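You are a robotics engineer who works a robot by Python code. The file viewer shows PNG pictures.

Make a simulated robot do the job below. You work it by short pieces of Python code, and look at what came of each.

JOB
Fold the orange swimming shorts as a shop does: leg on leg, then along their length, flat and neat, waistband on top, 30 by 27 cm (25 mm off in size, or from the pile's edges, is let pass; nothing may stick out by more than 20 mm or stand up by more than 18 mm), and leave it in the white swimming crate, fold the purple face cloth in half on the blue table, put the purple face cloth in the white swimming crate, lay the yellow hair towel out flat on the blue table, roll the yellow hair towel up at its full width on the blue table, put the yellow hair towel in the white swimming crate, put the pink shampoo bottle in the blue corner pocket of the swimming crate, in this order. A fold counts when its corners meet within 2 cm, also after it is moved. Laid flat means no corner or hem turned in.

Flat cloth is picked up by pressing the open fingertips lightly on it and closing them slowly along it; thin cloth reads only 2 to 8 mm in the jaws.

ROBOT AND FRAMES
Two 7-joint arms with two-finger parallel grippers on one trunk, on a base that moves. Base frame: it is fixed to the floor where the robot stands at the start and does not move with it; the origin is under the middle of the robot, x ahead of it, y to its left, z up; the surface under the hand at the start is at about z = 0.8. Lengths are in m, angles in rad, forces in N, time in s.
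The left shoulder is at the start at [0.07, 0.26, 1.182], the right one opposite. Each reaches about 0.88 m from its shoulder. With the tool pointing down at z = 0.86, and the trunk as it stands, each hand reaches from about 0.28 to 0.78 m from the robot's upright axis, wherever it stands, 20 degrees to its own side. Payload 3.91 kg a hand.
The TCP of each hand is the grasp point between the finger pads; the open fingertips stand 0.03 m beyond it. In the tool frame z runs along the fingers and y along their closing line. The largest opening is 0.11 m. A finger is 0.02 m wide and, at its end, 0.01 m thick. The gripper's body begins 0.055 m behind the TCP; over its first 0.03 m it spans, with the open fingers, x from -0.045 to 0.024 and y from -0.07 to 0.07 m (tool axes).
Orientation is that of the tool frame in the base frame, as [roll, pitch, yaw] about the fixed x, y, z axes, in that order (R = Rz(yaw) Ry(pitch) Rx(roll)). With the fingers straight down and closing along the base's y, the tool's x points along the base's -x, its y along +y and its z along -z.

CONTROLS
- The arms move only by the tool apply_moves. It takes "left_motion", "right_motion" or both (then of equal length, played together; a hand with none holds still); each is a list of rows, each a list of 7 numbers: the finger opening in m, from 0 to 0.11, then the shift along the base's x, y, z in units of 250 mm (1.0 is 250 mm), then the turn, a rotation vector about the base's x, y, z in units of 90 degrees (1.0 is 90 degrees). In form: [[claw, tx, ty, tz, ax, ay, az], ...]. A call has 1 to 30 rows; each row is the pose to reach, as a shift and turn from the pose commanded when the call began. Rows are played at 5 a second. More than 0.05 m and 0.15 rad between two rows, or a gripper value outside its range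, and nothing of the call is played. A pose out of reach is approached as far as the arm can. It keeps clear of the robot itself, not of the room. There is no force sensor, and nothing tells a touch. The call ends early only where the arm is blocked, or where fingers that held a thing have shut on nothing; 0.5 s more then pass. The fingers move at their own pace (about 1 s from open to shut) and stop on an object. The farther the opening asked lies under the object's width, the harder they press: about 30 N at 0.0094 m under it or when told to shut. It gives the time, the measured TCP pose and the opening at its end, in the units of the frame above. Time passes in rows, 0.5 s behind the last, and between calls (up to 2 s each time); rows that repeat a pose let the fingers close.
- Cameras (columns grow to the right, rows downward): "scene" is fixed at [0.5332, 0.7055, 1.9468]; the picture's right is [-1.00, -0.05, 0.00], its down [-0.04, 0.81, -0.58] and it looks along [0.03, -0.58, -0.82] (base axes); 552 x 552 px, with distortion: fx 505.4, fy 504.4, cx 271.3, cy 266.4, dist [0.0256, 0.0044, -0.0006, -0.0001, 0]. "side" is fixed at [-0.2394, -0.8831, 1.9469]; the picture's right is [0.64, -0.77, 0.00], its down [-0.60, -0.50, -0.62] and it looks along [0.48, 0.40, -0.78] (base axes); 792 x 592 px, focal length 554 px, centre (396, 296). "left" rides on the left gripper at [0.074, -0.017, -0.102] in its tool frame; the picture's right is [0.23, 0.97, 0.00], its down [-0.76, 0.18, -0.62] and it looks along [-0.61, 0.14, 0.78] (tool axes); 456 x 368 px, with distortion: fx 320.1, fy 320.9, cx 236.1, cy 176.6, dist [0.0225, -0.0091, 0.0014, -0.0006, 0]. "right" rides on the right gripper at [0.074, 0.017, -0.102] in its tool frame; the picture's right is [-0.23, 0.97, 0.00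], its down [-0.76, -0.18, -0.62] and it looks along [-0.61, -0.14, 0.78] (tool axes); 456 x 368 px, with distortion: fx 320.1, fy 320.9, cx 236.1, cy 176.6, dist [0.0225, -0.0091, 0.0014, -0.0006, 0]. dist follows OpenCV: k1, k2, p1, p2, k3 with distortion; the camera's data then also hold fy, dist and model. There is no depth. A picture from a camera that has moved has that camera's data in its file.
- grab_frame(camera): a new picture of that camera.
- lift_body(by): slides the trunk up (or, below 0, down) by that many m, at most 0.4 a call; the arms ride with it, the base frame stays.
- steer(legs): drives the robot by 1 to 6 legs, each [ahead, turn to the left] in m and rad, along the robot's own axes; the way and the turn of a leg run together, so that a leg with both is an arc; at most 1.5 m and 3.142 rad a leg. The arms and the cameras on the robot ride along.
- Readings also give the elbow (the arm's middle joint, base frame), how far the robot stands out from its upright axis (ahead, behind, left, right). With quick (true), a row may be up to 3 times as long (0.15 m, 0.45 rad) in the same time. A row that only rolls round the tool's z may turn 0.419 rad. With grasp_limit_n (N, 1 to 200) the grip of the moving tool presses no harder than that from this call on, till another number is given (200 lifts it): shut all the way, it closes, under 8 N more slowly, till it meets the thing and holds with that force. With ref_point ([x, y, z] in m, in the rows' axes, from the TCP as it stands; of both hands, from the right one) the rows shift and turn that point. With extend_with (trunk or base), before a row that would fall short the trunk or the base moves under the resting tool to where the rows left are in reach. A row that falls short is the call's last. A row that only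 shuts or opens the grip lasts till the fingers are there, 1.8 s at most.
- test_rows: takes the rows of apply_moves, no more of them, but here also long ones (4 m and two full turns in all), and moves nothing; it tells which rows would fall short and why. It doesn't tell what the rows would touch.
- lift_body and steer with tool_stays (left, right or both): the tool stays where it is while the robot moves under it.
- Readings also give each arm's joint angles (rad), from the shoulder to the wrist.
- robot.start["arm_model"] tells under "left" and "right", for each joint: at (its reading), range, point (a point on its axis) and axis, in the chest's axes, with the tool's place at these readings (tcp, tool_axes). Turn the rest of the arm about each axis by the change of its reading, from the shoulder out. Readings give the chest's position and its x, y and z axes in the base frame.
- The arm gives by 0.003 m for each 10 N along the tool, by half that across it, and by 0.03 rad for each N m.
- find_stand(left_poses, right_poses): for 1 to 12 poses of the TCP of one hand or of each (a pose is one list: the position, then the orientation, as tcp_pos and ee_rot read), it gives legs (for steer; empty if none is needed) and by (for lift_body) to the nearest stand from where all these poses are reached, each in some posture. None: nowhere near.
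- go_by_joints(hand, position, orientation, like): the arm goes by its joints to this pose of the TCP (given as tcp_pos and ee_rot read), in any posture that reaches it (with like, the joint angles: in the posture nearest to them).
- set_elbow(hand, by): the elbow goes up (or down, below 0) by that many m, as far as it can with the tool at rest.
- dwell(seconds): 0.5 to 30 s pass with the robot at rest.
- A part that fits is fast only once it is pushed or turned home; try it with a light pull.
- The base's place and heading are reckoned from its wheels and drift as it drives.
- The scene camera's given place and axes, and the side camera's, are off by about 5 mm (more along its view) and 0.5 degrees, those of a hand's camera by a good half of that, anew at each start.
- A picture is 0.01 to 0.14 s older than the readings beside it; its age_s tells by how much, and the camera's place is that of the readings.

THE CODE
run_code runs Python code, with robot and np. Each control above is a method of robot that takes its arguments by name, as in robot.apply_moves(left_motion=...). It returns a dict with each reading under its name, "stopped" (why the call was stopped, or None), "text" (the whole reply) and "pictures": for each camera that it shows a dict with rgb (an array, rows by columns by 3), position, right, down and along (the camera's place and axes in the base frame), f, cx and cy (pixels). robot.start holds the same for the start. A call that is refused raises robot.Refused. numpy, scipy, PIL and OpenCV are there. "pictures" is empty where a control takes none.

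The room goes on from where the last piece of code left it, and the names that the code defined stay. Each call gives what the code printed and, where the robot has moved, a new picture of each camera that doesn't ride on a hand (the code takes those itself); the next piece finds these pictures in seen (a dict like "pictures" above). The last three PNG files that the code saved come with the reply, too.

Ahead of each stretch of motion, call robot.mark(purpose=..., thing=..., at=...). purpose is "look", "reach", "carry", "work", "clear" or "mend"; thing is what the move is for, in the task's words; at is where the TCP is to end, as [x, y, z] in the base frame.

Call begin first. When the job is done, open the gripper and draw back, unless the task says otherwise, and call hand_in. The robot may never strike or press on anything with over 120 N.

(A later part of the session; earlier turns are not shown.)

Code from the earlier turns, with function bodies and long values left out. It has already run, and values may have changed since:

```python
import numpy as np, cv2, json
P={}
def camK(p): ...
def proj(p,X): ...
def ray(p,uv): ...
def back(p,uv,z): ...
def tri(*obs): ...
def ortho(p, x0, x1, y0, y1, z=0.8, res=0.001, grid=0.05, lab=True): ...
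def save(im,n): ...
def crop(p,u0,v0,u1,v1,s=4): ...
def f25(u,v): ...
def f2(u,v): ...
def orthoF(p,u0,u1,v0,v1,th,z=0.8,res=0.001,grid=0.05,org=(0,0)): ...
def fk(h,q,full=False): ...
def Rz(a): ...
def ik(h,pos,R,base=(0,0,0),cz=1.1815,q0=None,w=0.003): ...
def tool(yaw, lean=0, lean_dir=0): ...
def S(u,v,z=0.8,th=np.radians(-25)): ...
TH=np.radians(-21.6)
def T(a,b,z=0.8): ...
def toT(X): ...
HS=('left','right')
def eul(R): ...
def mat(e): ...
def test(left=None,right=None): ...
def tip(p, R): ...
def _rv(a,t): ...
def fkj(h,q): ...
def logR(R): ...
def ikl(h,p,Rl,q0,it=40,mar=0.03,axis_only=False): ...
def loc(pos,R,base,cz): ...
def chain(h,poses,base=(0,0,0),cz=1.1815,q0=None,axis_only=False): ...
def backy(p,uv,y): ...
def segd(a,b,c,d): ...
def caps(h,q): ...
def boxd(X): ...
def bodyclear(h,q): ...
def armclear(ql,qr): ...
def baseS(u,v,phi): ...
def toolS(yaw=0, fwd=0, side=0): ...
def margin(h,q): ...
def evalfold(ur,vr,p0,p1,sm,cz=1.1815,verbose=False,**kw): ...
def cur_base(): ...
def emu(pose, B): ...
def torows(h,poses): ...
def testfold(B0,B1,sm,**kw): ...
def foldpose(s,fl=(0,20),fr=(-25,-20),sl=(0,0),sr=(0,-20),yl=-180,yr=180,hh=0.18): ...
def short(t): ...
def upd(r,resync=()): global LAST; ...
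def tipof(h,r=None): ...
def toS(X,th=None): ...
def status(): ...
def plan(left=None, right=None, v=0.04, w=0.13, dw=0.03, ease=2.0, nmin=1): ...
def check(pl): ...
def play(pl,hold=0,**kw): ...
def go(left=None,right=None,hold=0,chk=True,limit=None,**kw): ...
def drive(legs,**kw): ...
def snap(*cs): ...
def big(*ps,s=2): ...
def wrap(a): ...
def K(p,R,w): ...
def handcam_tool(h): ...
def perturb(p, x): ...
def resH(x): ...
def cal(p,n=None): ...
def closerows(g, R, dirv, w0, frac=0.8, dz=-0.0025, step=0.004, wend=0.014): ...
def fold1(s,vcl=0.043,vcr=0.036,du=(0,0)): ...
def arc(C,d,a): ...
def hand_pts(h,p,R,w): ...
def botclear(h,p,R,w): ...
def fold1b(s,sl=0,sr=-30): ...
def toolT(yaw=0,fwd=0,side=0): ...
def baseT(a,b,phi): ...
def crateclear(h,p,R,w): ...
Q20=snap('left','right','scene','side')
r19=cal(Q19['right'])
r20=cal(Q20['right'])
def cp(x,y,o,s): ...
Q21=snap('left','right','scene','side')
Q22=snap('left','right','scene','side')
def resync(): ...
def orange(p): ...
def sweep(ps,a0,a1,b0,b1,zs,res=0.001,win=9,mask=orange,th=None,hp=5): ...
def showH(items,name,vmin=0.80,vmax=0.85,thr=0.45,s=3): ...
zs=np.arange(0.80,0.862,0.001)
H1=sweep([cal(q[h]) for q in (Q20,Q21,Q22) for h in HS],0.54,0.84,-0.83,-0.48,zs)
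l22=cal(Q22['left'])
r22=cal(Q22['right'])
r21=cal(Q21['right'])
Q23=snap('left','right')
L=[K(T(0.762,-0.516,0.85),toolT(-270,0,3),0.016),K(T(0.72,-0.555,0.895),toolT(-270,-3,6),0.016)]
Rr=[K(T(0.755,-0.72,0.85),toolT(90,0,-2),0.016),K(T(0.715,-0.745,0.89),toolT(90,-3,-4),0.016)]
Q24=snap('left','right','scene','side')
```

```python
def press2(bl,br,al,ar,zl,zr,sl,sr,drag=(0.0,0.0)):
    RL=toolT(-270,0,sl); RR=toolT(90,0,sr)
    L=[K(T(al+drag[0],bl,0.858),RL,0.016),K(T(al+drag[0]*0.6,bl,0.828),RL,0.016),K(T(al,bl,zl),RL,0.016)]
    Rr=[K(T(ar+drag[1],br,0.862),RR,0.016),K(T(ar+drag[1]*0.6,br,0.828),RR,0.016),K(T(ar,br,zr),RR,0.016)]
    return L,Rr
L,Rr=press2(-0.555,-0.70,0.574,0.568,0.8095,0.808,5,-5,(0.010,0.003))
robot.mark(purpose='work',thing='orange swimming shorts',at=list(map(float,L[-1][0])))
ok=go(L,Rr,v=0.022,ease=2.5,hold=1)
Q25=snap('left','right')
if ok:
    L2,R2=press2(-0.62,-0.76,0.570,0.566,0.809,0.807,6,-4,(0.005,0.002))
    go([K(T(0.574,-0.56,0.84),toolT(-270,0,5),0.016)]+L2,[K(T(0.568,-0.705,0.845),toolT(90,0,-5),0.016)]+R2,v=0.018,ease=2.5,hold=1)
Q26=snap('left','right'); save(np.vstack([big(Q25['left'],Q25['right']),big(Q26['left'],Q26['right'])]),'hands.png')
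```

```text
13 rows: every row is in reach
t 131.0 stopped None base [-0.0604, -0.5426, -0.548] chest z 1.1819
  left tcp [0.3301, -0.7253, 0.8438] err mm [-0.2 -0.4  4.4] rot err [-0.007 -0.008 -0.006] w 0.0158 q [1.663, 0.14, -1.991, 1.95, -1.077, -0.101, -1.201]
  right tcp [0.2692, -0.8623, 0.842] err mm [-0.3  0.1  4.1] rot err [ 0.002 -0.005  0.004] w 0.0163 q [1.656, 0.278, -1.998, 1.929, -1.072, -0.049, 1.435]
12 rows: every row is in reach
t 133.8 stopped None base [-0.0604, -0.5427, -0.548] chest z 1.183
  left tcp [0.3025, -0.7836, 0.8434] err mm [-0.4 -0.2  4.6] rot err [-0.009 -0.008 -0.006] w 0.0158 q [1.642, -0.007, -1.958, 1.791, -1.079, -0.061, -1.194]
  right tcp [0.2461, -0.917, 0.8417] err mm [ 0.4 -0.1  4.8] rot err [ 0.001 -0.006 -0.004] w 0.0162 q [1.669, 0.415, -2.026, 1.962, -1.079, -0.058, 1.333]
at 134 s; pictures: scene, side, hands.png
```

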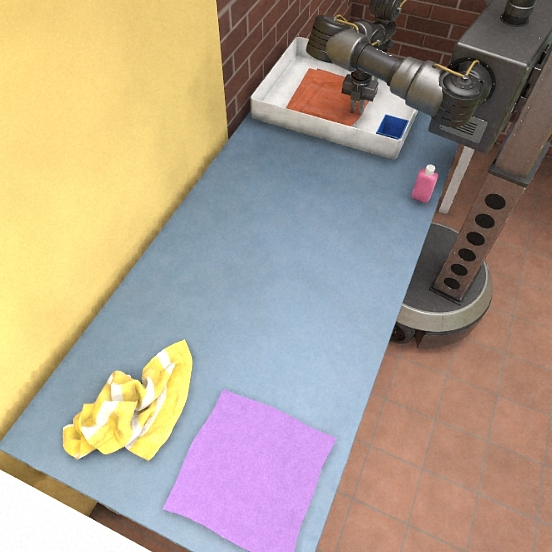

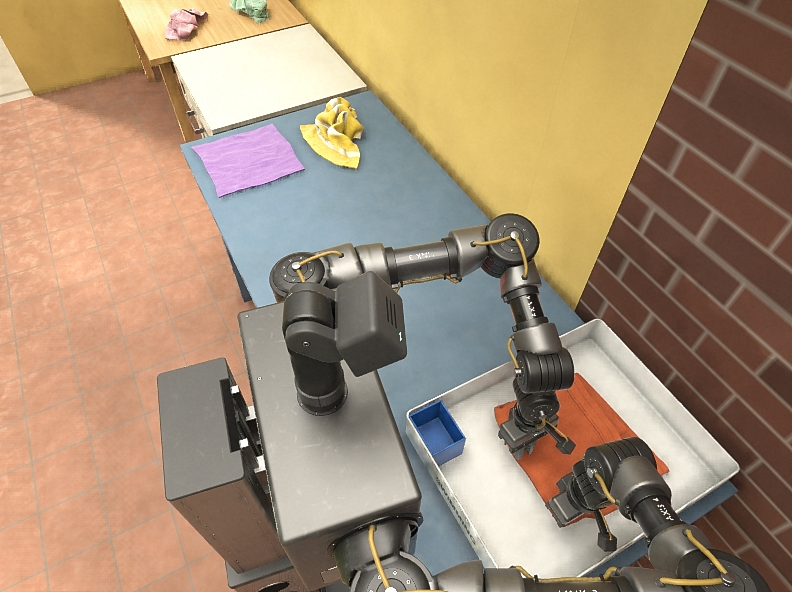

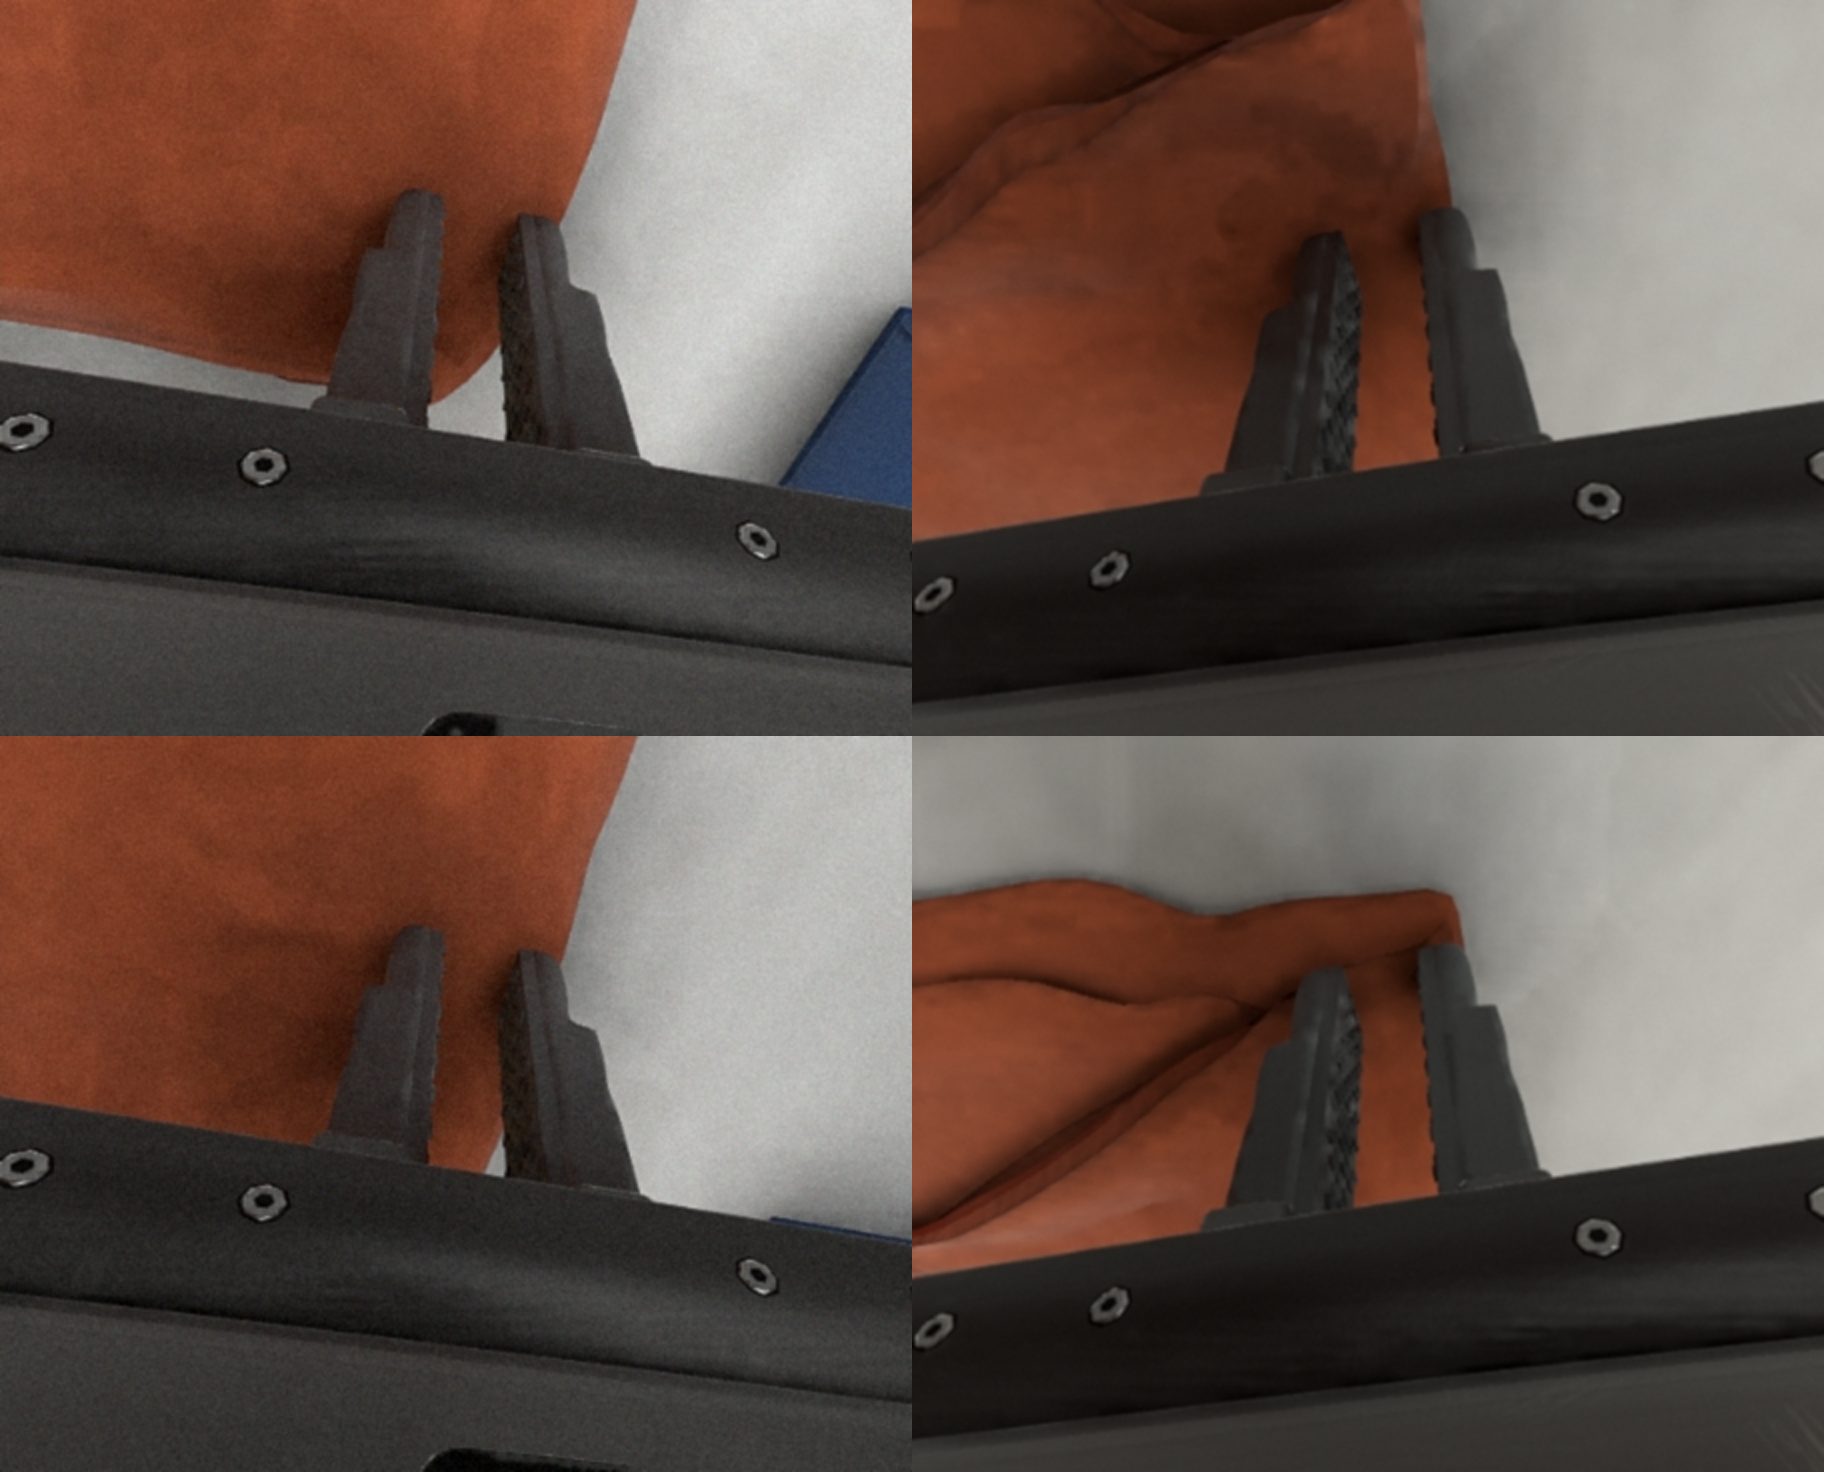

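```python
robot.mark(purpose='clear',thing='orange swimming shorts',at=list(map(float,T(0.68,-0.6,1.0))))
go([K(T(0.572,-0.62,0.845),toolT(-270,0,5),0.016),K(T(0.61,-0.605,0.905),toolT(-270,0,4),0.04)],[K(T(0.568,-0.76,0.845),toolT(90,0,-3),0.016),K(T(0.61,-0.775,0.905),toolT(90,0,0),0.04)],v=0.03,ease=2)
Q27=snap('left','right')
go([K(T(0.69,-0.595,0.96),toolT(-270,0,0),0.09)],[K(T(0.69,-0.79,0.96),toolT(90,0,0),0.09)],v=0.03,ease=2)
Q28=snap('left','right','scene','side'); save(np.vstack([big(Q27['left'],Q27['right']),big(Q28['left'],Q28['right'])]),'hands.png')
H2=sweep([cal(q[h]) for q in (Q27,Q28) for h in HS],0.53,0.84,-0.83,-0.48,zs,win=10)
showH([H2],'h1.png',thr=0.4)
save(np.hstack([crop(Q28['scene'],270,50,390,135,7),crop(Q28['side'],480,360,690,530,3.5)]),'c1.png')
```

```text
6 rows: every row is in reach
t 135.5 stopped None base [-0.0604, -0.5426, -0.548] chest z 1.1829
  left tcp [0.3456, -0.785, 0.9352] err mm [0.4 0.1 0.3] rot err [-0.004 -0.    -0.007] w 0.0385 q [1.822, 0.056, -1.871, 1.766, -1.173, 0.168, -1.255]
  right tcp [0.2817, -0.9458, 0.9353] err mm [-0.2 -0.7  0.3] rot err [ 0.006  0.004 -0.   ] w 0.04 q [1.869, 0.377, -1.983, 1.864, -1.204, 0.185, 1.286]
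6 rows: every row is in reach
t 137.2 stopped None base [-0.0604, -0.5426, -0.548] chest z 1.1819
  left tcp [0.4228, -0.8073, 0.99] err mm [ 0.3 -0.1  0. ] rot err [-0.001  0.002 -0.003] w 0.0905 q [1.941, 0.005, -1.96, 1.431, -1.237, 0.421, -1.545]
  right tcp [0.3502, -0.9891, 0.9906] err mm [-0.5 -0.6  0.6] rot err [ 0.005  0.005 -0.   ] w 0.0905 q [1.955, 0.271, -2.04, 1.477, -1.246, 0.408, 1.007]
at 137 s; pictures: scene, side, hands.png, h1.png, c1.png
```

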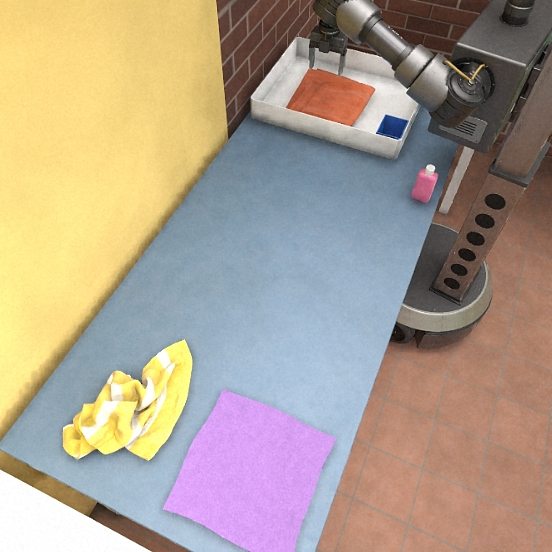

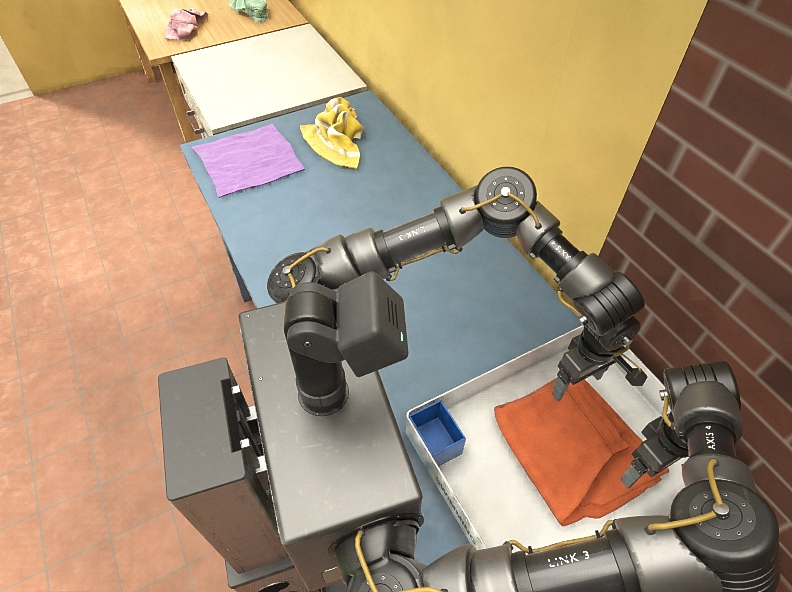

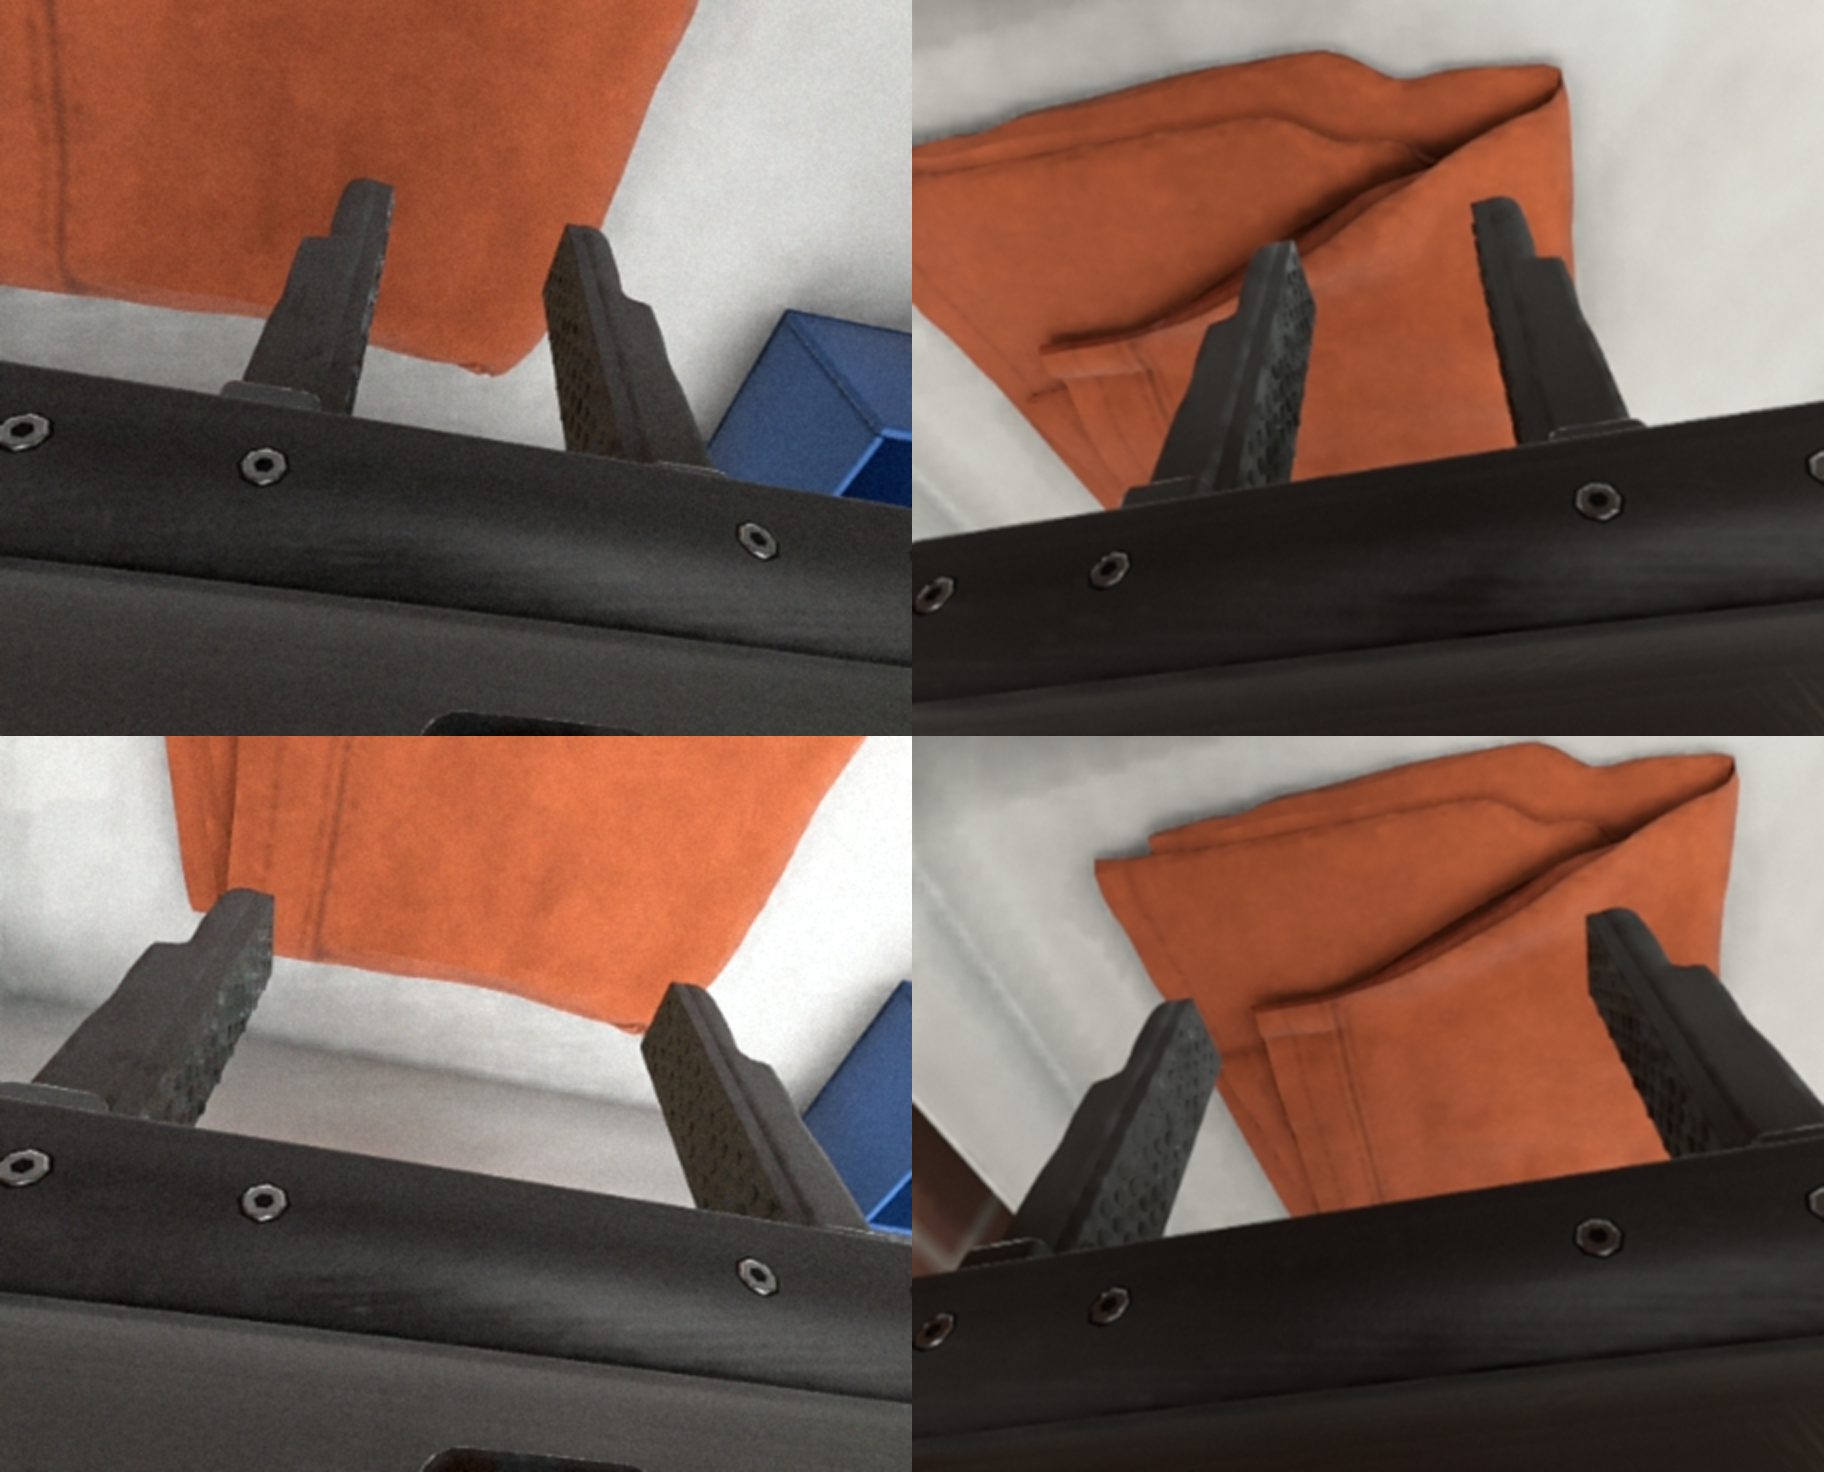

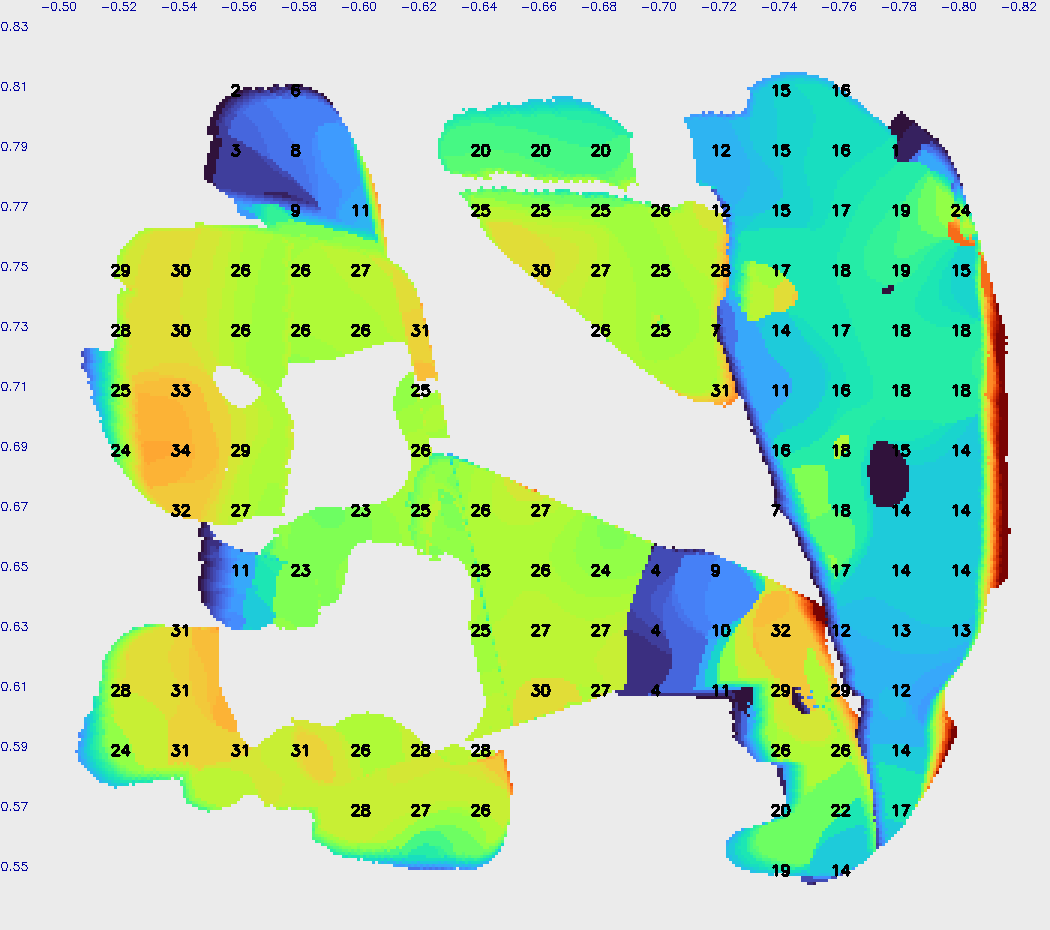

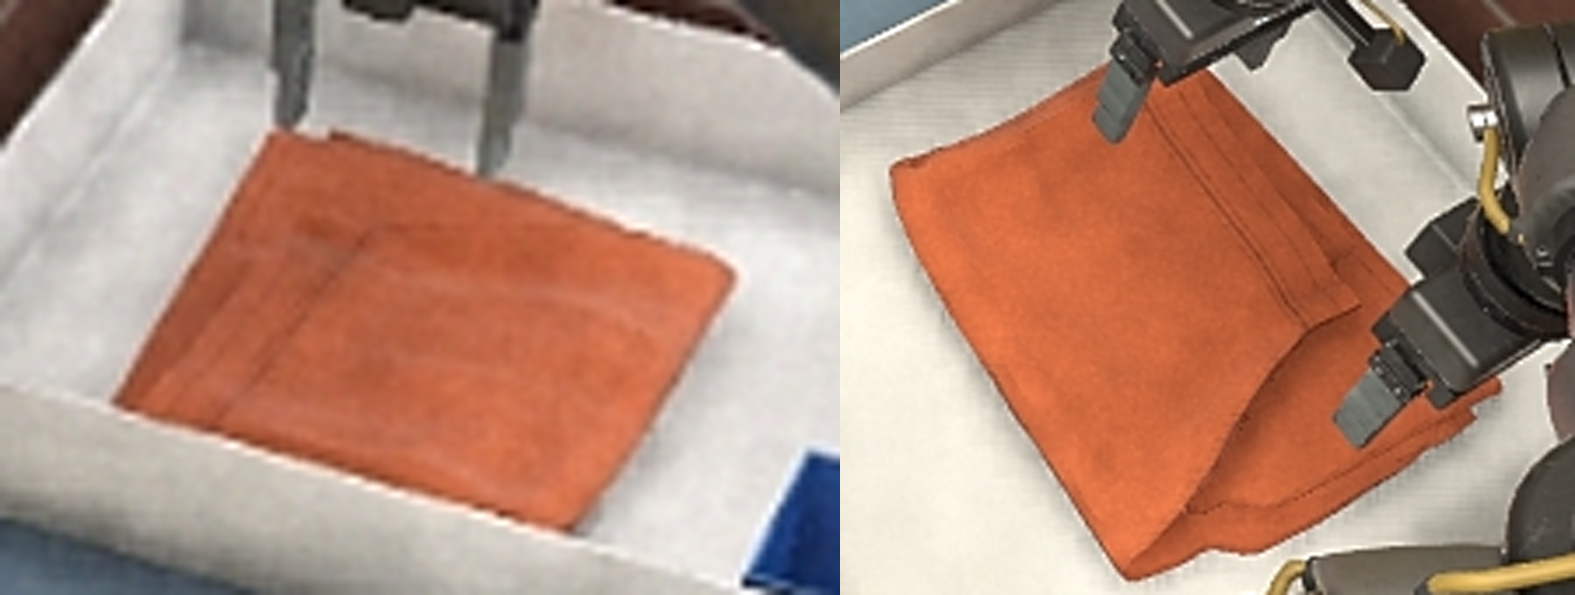

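```python
save(crop(Q28['side'],170,100,330,320,5),'c1.png')
ims=[orthoF(Q28[c],0.15,0.95,0.3,0.87,TH,z=0.804,res=0.0008,grid=0.05) for c in ['scene','side']]
save(np.hstack(ims),'o1.png')
print('leg foot',toT(back(Q28['side'],[[244,302],[251,300]],0.0)))
B=baseT(-0.02,0.45,24)
keys=[(0.40,0.93,0),(0.38,0.803,0),(0.42,0.90,-5),(0.50,0.97,-15),(0.45,0.88,-25),(0.385,0.82,-35),(0.34,0.83,-10),(0.34,0.88,0),(0.385,0.803,0)]
L=[emu(K(T(a,0.725,z),toolT(-270,f),0),B) for a,z,f in keys]; Rr=[emu(K(T(a,0.53,z),toolT(90,f),0),B) for a,z,f in keys]
print(short(test(L,Rr)['text']))
B=baseT(0.03,-0.62,-8)
keys=[(0.45,1.02,0),(0.535,0.97,0),(0.52,0.89,0),(0.46,0.82,-5),(0.42,0.82,0),(0.42,0.92,0)]
L=[emu(K(T(a,-0.61,z),toolT(-270,f),0),B) for a,z,f in keys]; Rr=[emu(K(T(a,-0.805,z),toolT(90,f),0),B) for a,z,f in keys]
print(short(test(L,Rr)['text']))
```

```text
leg foot [[ 0.226  0.742 -0.   ]
 [ 0.257  0.738 -0.   ]]
right hand would fall short: row 6 (row 6: joint 5, 7 at its end ; short by 0.015 m and 0.035 rad; another posture of the arm reaches the last pose)
every row is in reach
at 137 s; pictures: scene, side, c1.png, o1.png
```

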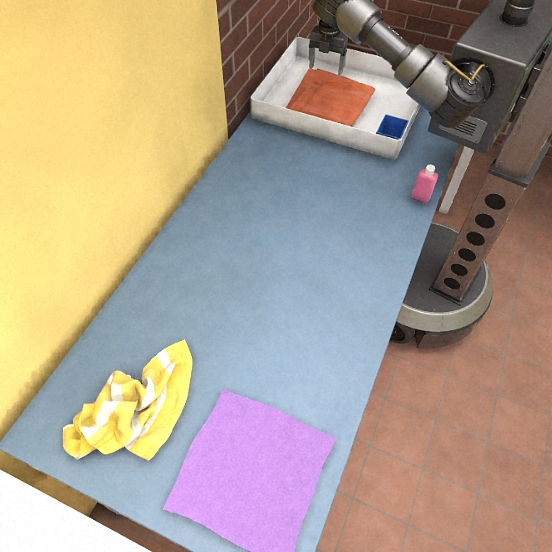

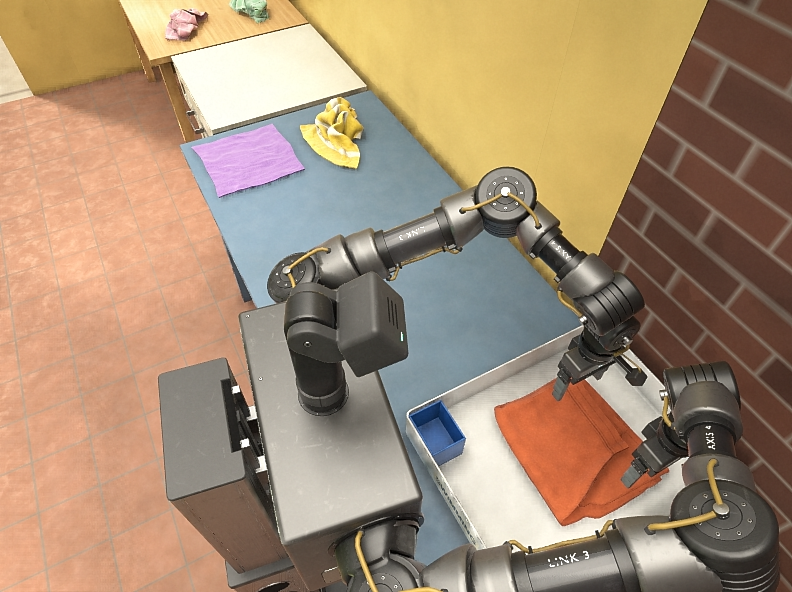

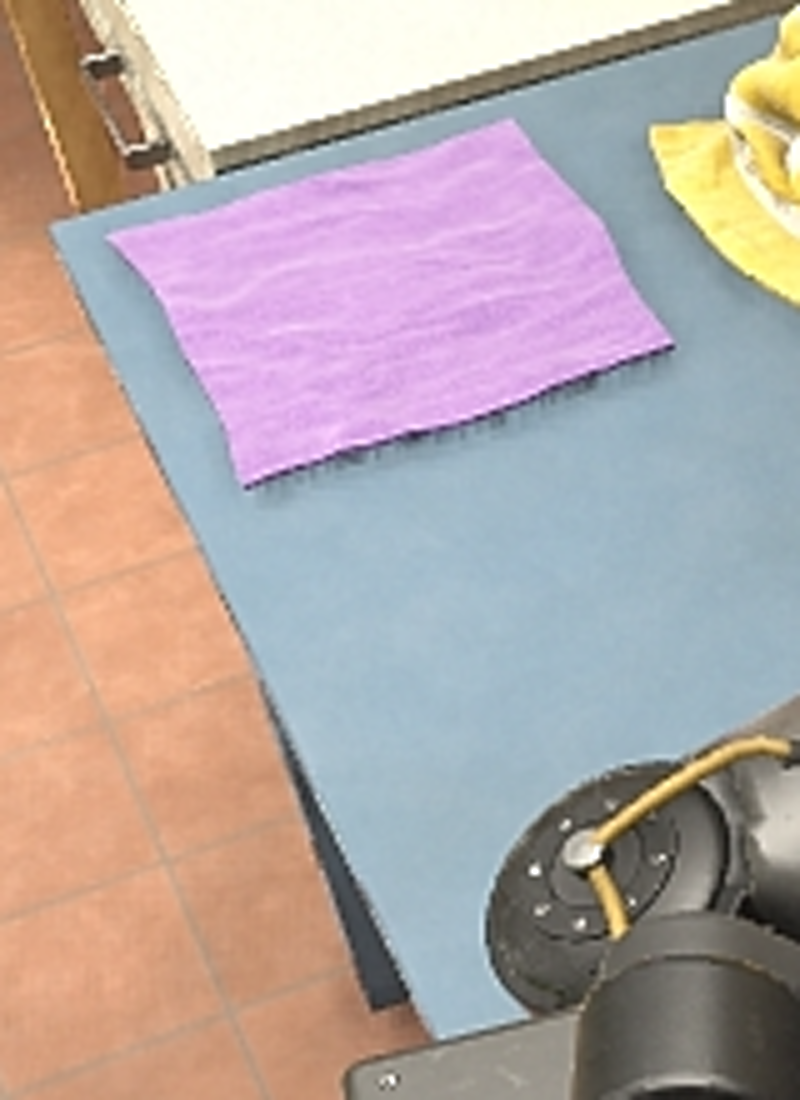

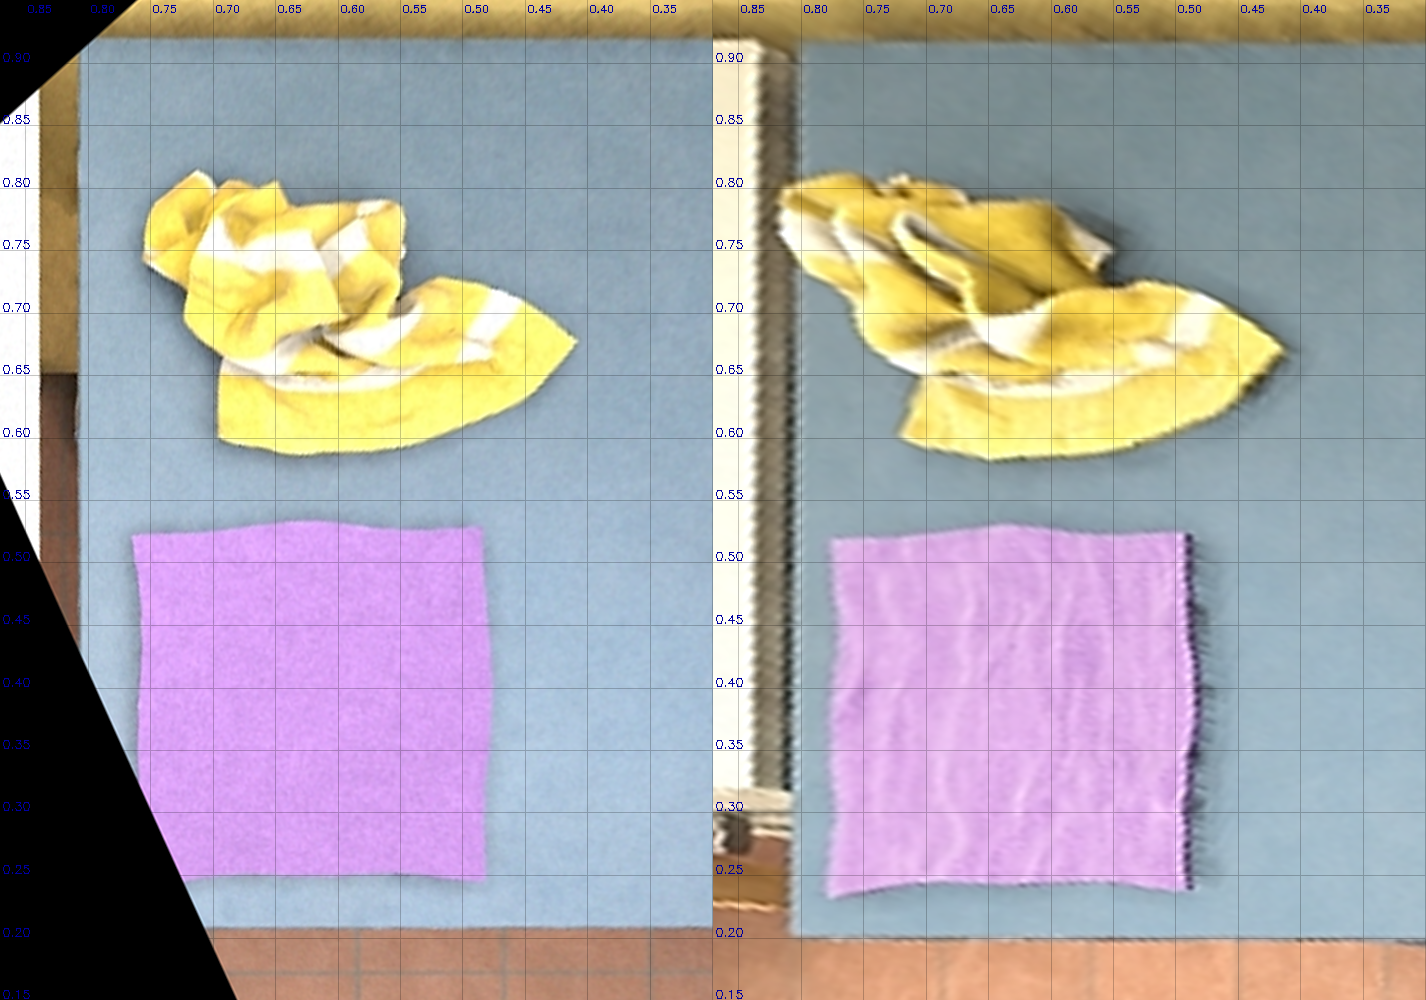

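```python
keys=[(0.40,0.93,0),(0.383,0.803,0),(0.42,0.90,-5),(0.52,0.97,-15),(0.47,0.88,-25),(0.41,0.82,-35),(0.36,0.83,-10),(0.36,0.88,0),(0.40,0.803,0)]
for a_r,b_r,ph in [(-0.02,0.48,14),(0.0,0.47,16),(-0.04,0.5,12)]:
    B=baseT(a_r,b_r,ph)
    L=[emu(K(T(a,0.725,z),toolT(-270,f),0),B) for a,z,f in keys]; Rr=[emu(K(T(a,0.53,z),toolT(90,f),0),B) for a,z,f in keys]
    print(a_r,b_r,ph,short(test(L,Rr)['text']))
keys=[(0.45,1.02,0),(0.535,0.97,0),(0.52,0.89,0),(0.46,0.82,-5),(0.42,0.82,0),(0.42,0.92,0)]
for a_r,b_r,ph in [(0.0,-0.54,-18),(0.0,-0.5,-22)]:
    B=baseT(a_r,b_r,ph)
    L=[emu(K(T(a,-0.61,z),toolT(-270,f),0),B) for a,z,f in keys]; Rr=[emu(K(T(a,-0.805,z),toolT(90,f),0),B) for a,z,f in keys]
    print(short(test(L,Rr)['text']))
```

```text
-0.02 0.48 14 every row is in reach
0.0 0.47 16 every row is in reach
-0.04 0.5 12 every row is in reach
every row is in reach
every row is in reach
at 137 s; pictures: scene, side
```

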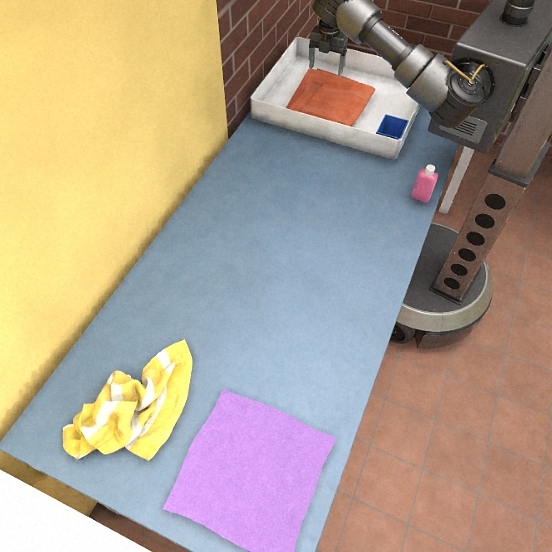

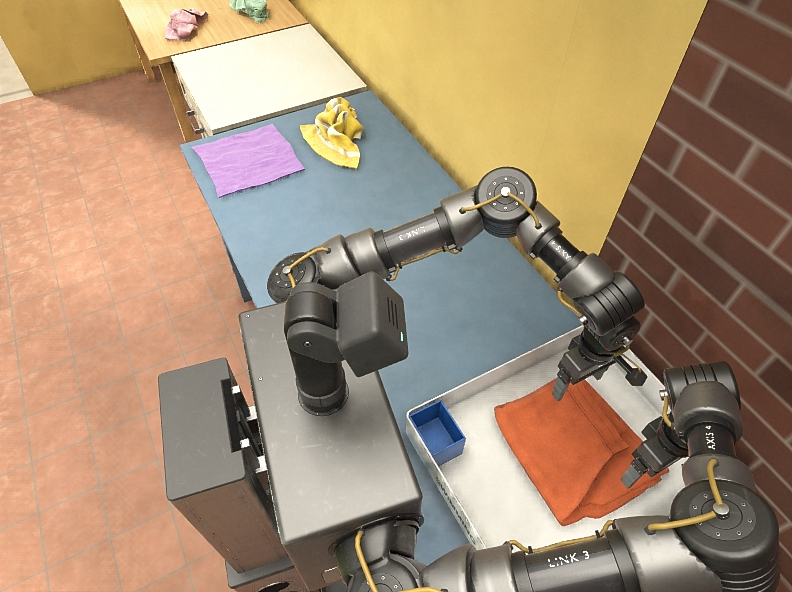

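```python
def legs_to(B,first=None,reverse=False):
    C=cur_base(); legs=[]
    if first: legs.append(first); C=arc(C,*first)
    d=np.array(B[:2])-C[:2]; az=np.arctan2(d[1],d[0])+(np.pi if reverse else 0)
    return legs+[[0,wrap(az-C[2])],[np.linalg.norm(d)*(-1 if reverse else 1),0],[0,wrap(B[2]-az)]]
def whereT():
    C=cur_base(); print('base in table frame',toT([C[0],C[1],0])[:2],round(np.degrees(wrap(C[2]-TH)),1))
lg=legs_to(baseT(0.0,0.47,16),first=[-0.125,0.35]); print(lg)
robot.mark(purpose='reach',thing='purple face cloth',at=list(map(float,T(0.383,0.725,0.833))))
drive(lg); whereT()
r=robot.grab_frame(camera='left'); print(r.keys())
Q29=snap('left','right'); save(big(Q29['left'],Q29['right']),'hands.png')
```

```text
[[-0.125, 0.35], [0, np.float64(1.411080179454359)], [np.float64(0.9974130661551771), 0], [0, np.float64(-1.3108186175660421)]]

t 151.0 stopped None base [0.204, 0.4447, -0.143] chest z 1.1819
  left tcp [0.7507, 0.3933, 0.9905] err mm [0. 0. 0.] rot err [0. 0. 0.] w 0.0905 q [1.941, 0.005, -1.958, 1.433, -1.239, 0.419, -1.543]
  right tcp [0.7574, 0.1978, 0.9905] err mm [0. 0. 0.] rot err [0. 0. 0.] w 0.0905 q [1.953, 0.272, -2.035, 1.478, -1.25, 0.403, 1.009]
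base in table frame [0.026 0.489] 13.4
dict_keys(['stopped', 'text', 'taken', 'pictures'])
at 151 s; pictures: scene, side, hands.png
```

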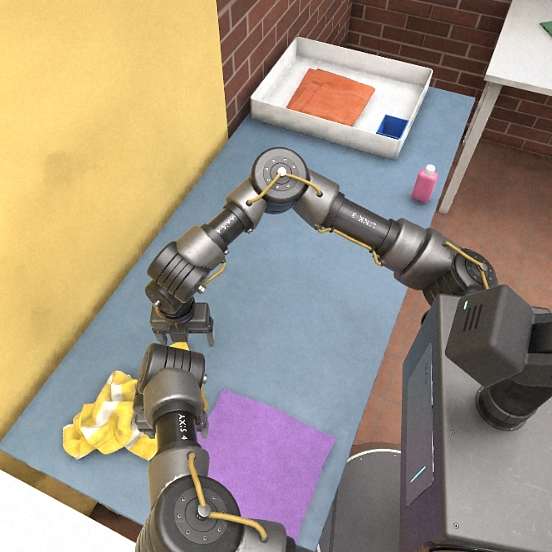

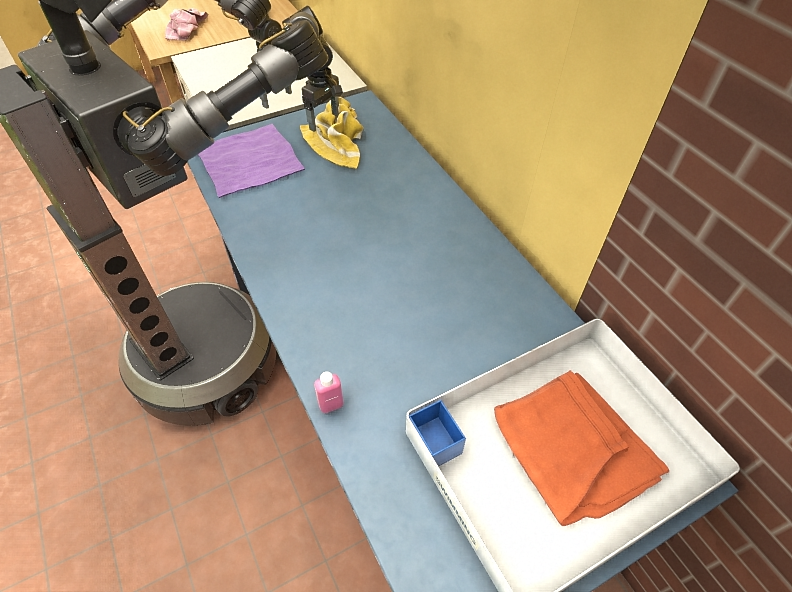

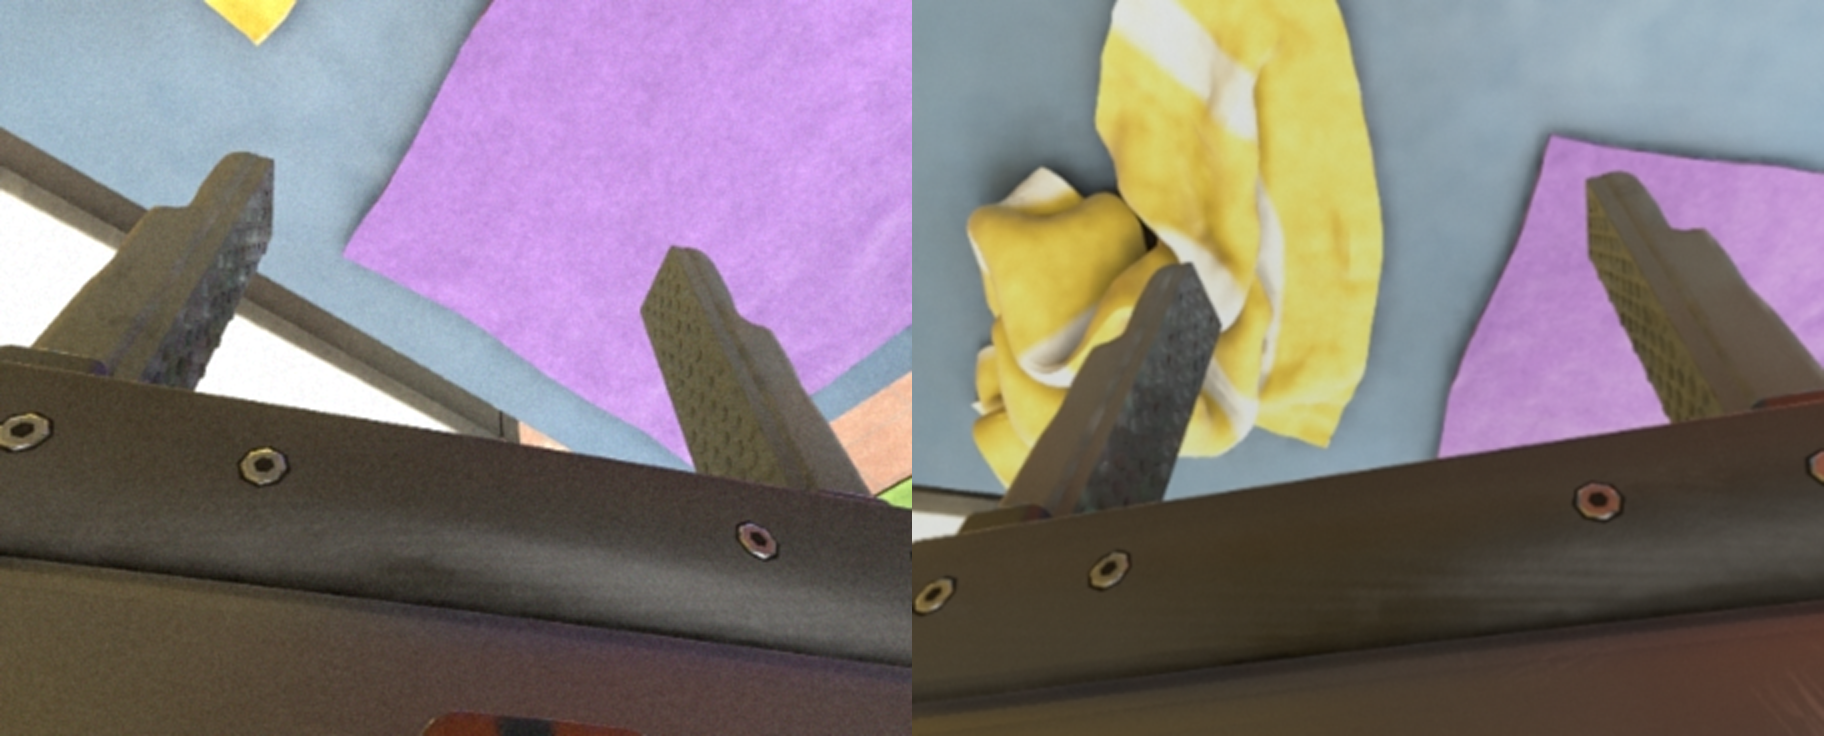

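```python
l=cal(Q29['left']); r_=cal(Q29['right']); ZF=0.804
print('far left',toT(back(l,f2(344,257),ZF)),'far right',toT(back(r_,f2(1551-912,135),ZF)))
print('near edge',toT(back(l,[f2(820,392),f2(908,328)],ZF)),'left edge',toT(back(l,f2(690,455),ZF)),'right edge',toT(back(r_,f2(1820-912,174),ZF)))
print('table near edge',toT(back(l,[f2(835,424),f2(908,373)],0.8)))
print('scene',toT(back(P['scene'],[f25(409,1273),f25(558,974),f25(839,1097)],ZF)))
print('side',toT(back(P['side'],[f2(545,248),f2(609,339),f2(438,393),f2(384,295)],ZF)))
save(np.hstack([orthoF(seen['side'],0.5,0.9,-0.87,-0.45,TH,z=0.815,res=0.0006,grid=0.02)]),'o1.png')
```

```text
far left [0.551 0.757 0.804] far right [0.553 0.475 0.804]
near edge [[0.271 0.669 0.804]
 [0.273 0.61  0.804]] left edge [0.292 0.753 0.804] right edge [0.422 0.469 0.804]
table near edge [[0.235 0.681 0.8  ]
 [0.238 0.629 0.8  ]]
scene [[0.52  0.764 0.804]
 [0.527 0.486 0.804]
 [0.246 0.485 0.804]]
side [[0.519 0.771 0.804]
 [0.522 0.488 0.804]
 [0.241 0.492 0.804]
 [0.235 0.773 0.804]]
at 151 s; pictures: o1.png
```

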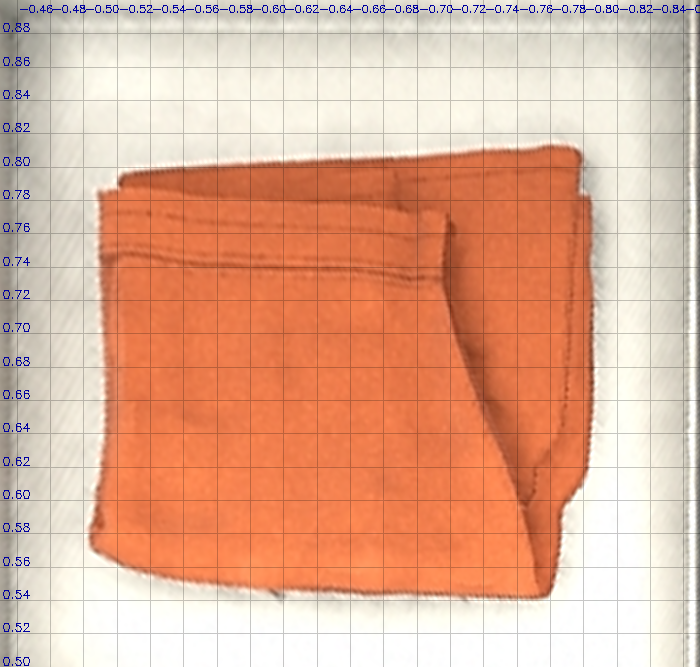

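```python
robot.mark(purpose='reach',thing='purple face cloth',at=list(map(float,T(0.41,0.715,0.833))))
go([K(T(0.47,0.70,0.935),toolT(-262),0.07),K(T(0.41,0.715,0.885),toolT(-270),0.056)],[K(T(0.50,0.505,0.935),toolT(98),0.07),K(T(0.412,0.518,0.885),toolT(90),0.056)],v=0.035)
Q30=snap('left','right'); save(big(Q30['left'],Q30['right']),'hands.png')
ims=[orthoF(cal(Q30[c]),0.22,0.6,0.42,0.82,TH,z=ZF,res=0.0005,grid=0.02) for c in HS]
save(np.hstack(ims),'o1.png')
```

```text
9 rows: every row is in reach
t 153.3 stopped None base [0.204, 0.4447, -0.143] chest z 1.182
  left tcp [0.6442, 0.5135, 0.9149] err mm [-0.2 -0.4 -0.1] rot err [ 0.001 -0.004  0.004] w 0.0574 q [1.857, 0.311, -1.986, 2.131, -1.157, 0.059, -1.595]
  right tcp [0.573, 0.3301, 0.9155] err mm [-0.8  0.1  0.5] rot err [0.002 0.001 0.002] w 0.0569 q [1.82, 0.106, -1.887, 2.154, -1.192, 0.052, 2.25]
at 153 s; pictures: scene, side, hands.png, o1.png
```

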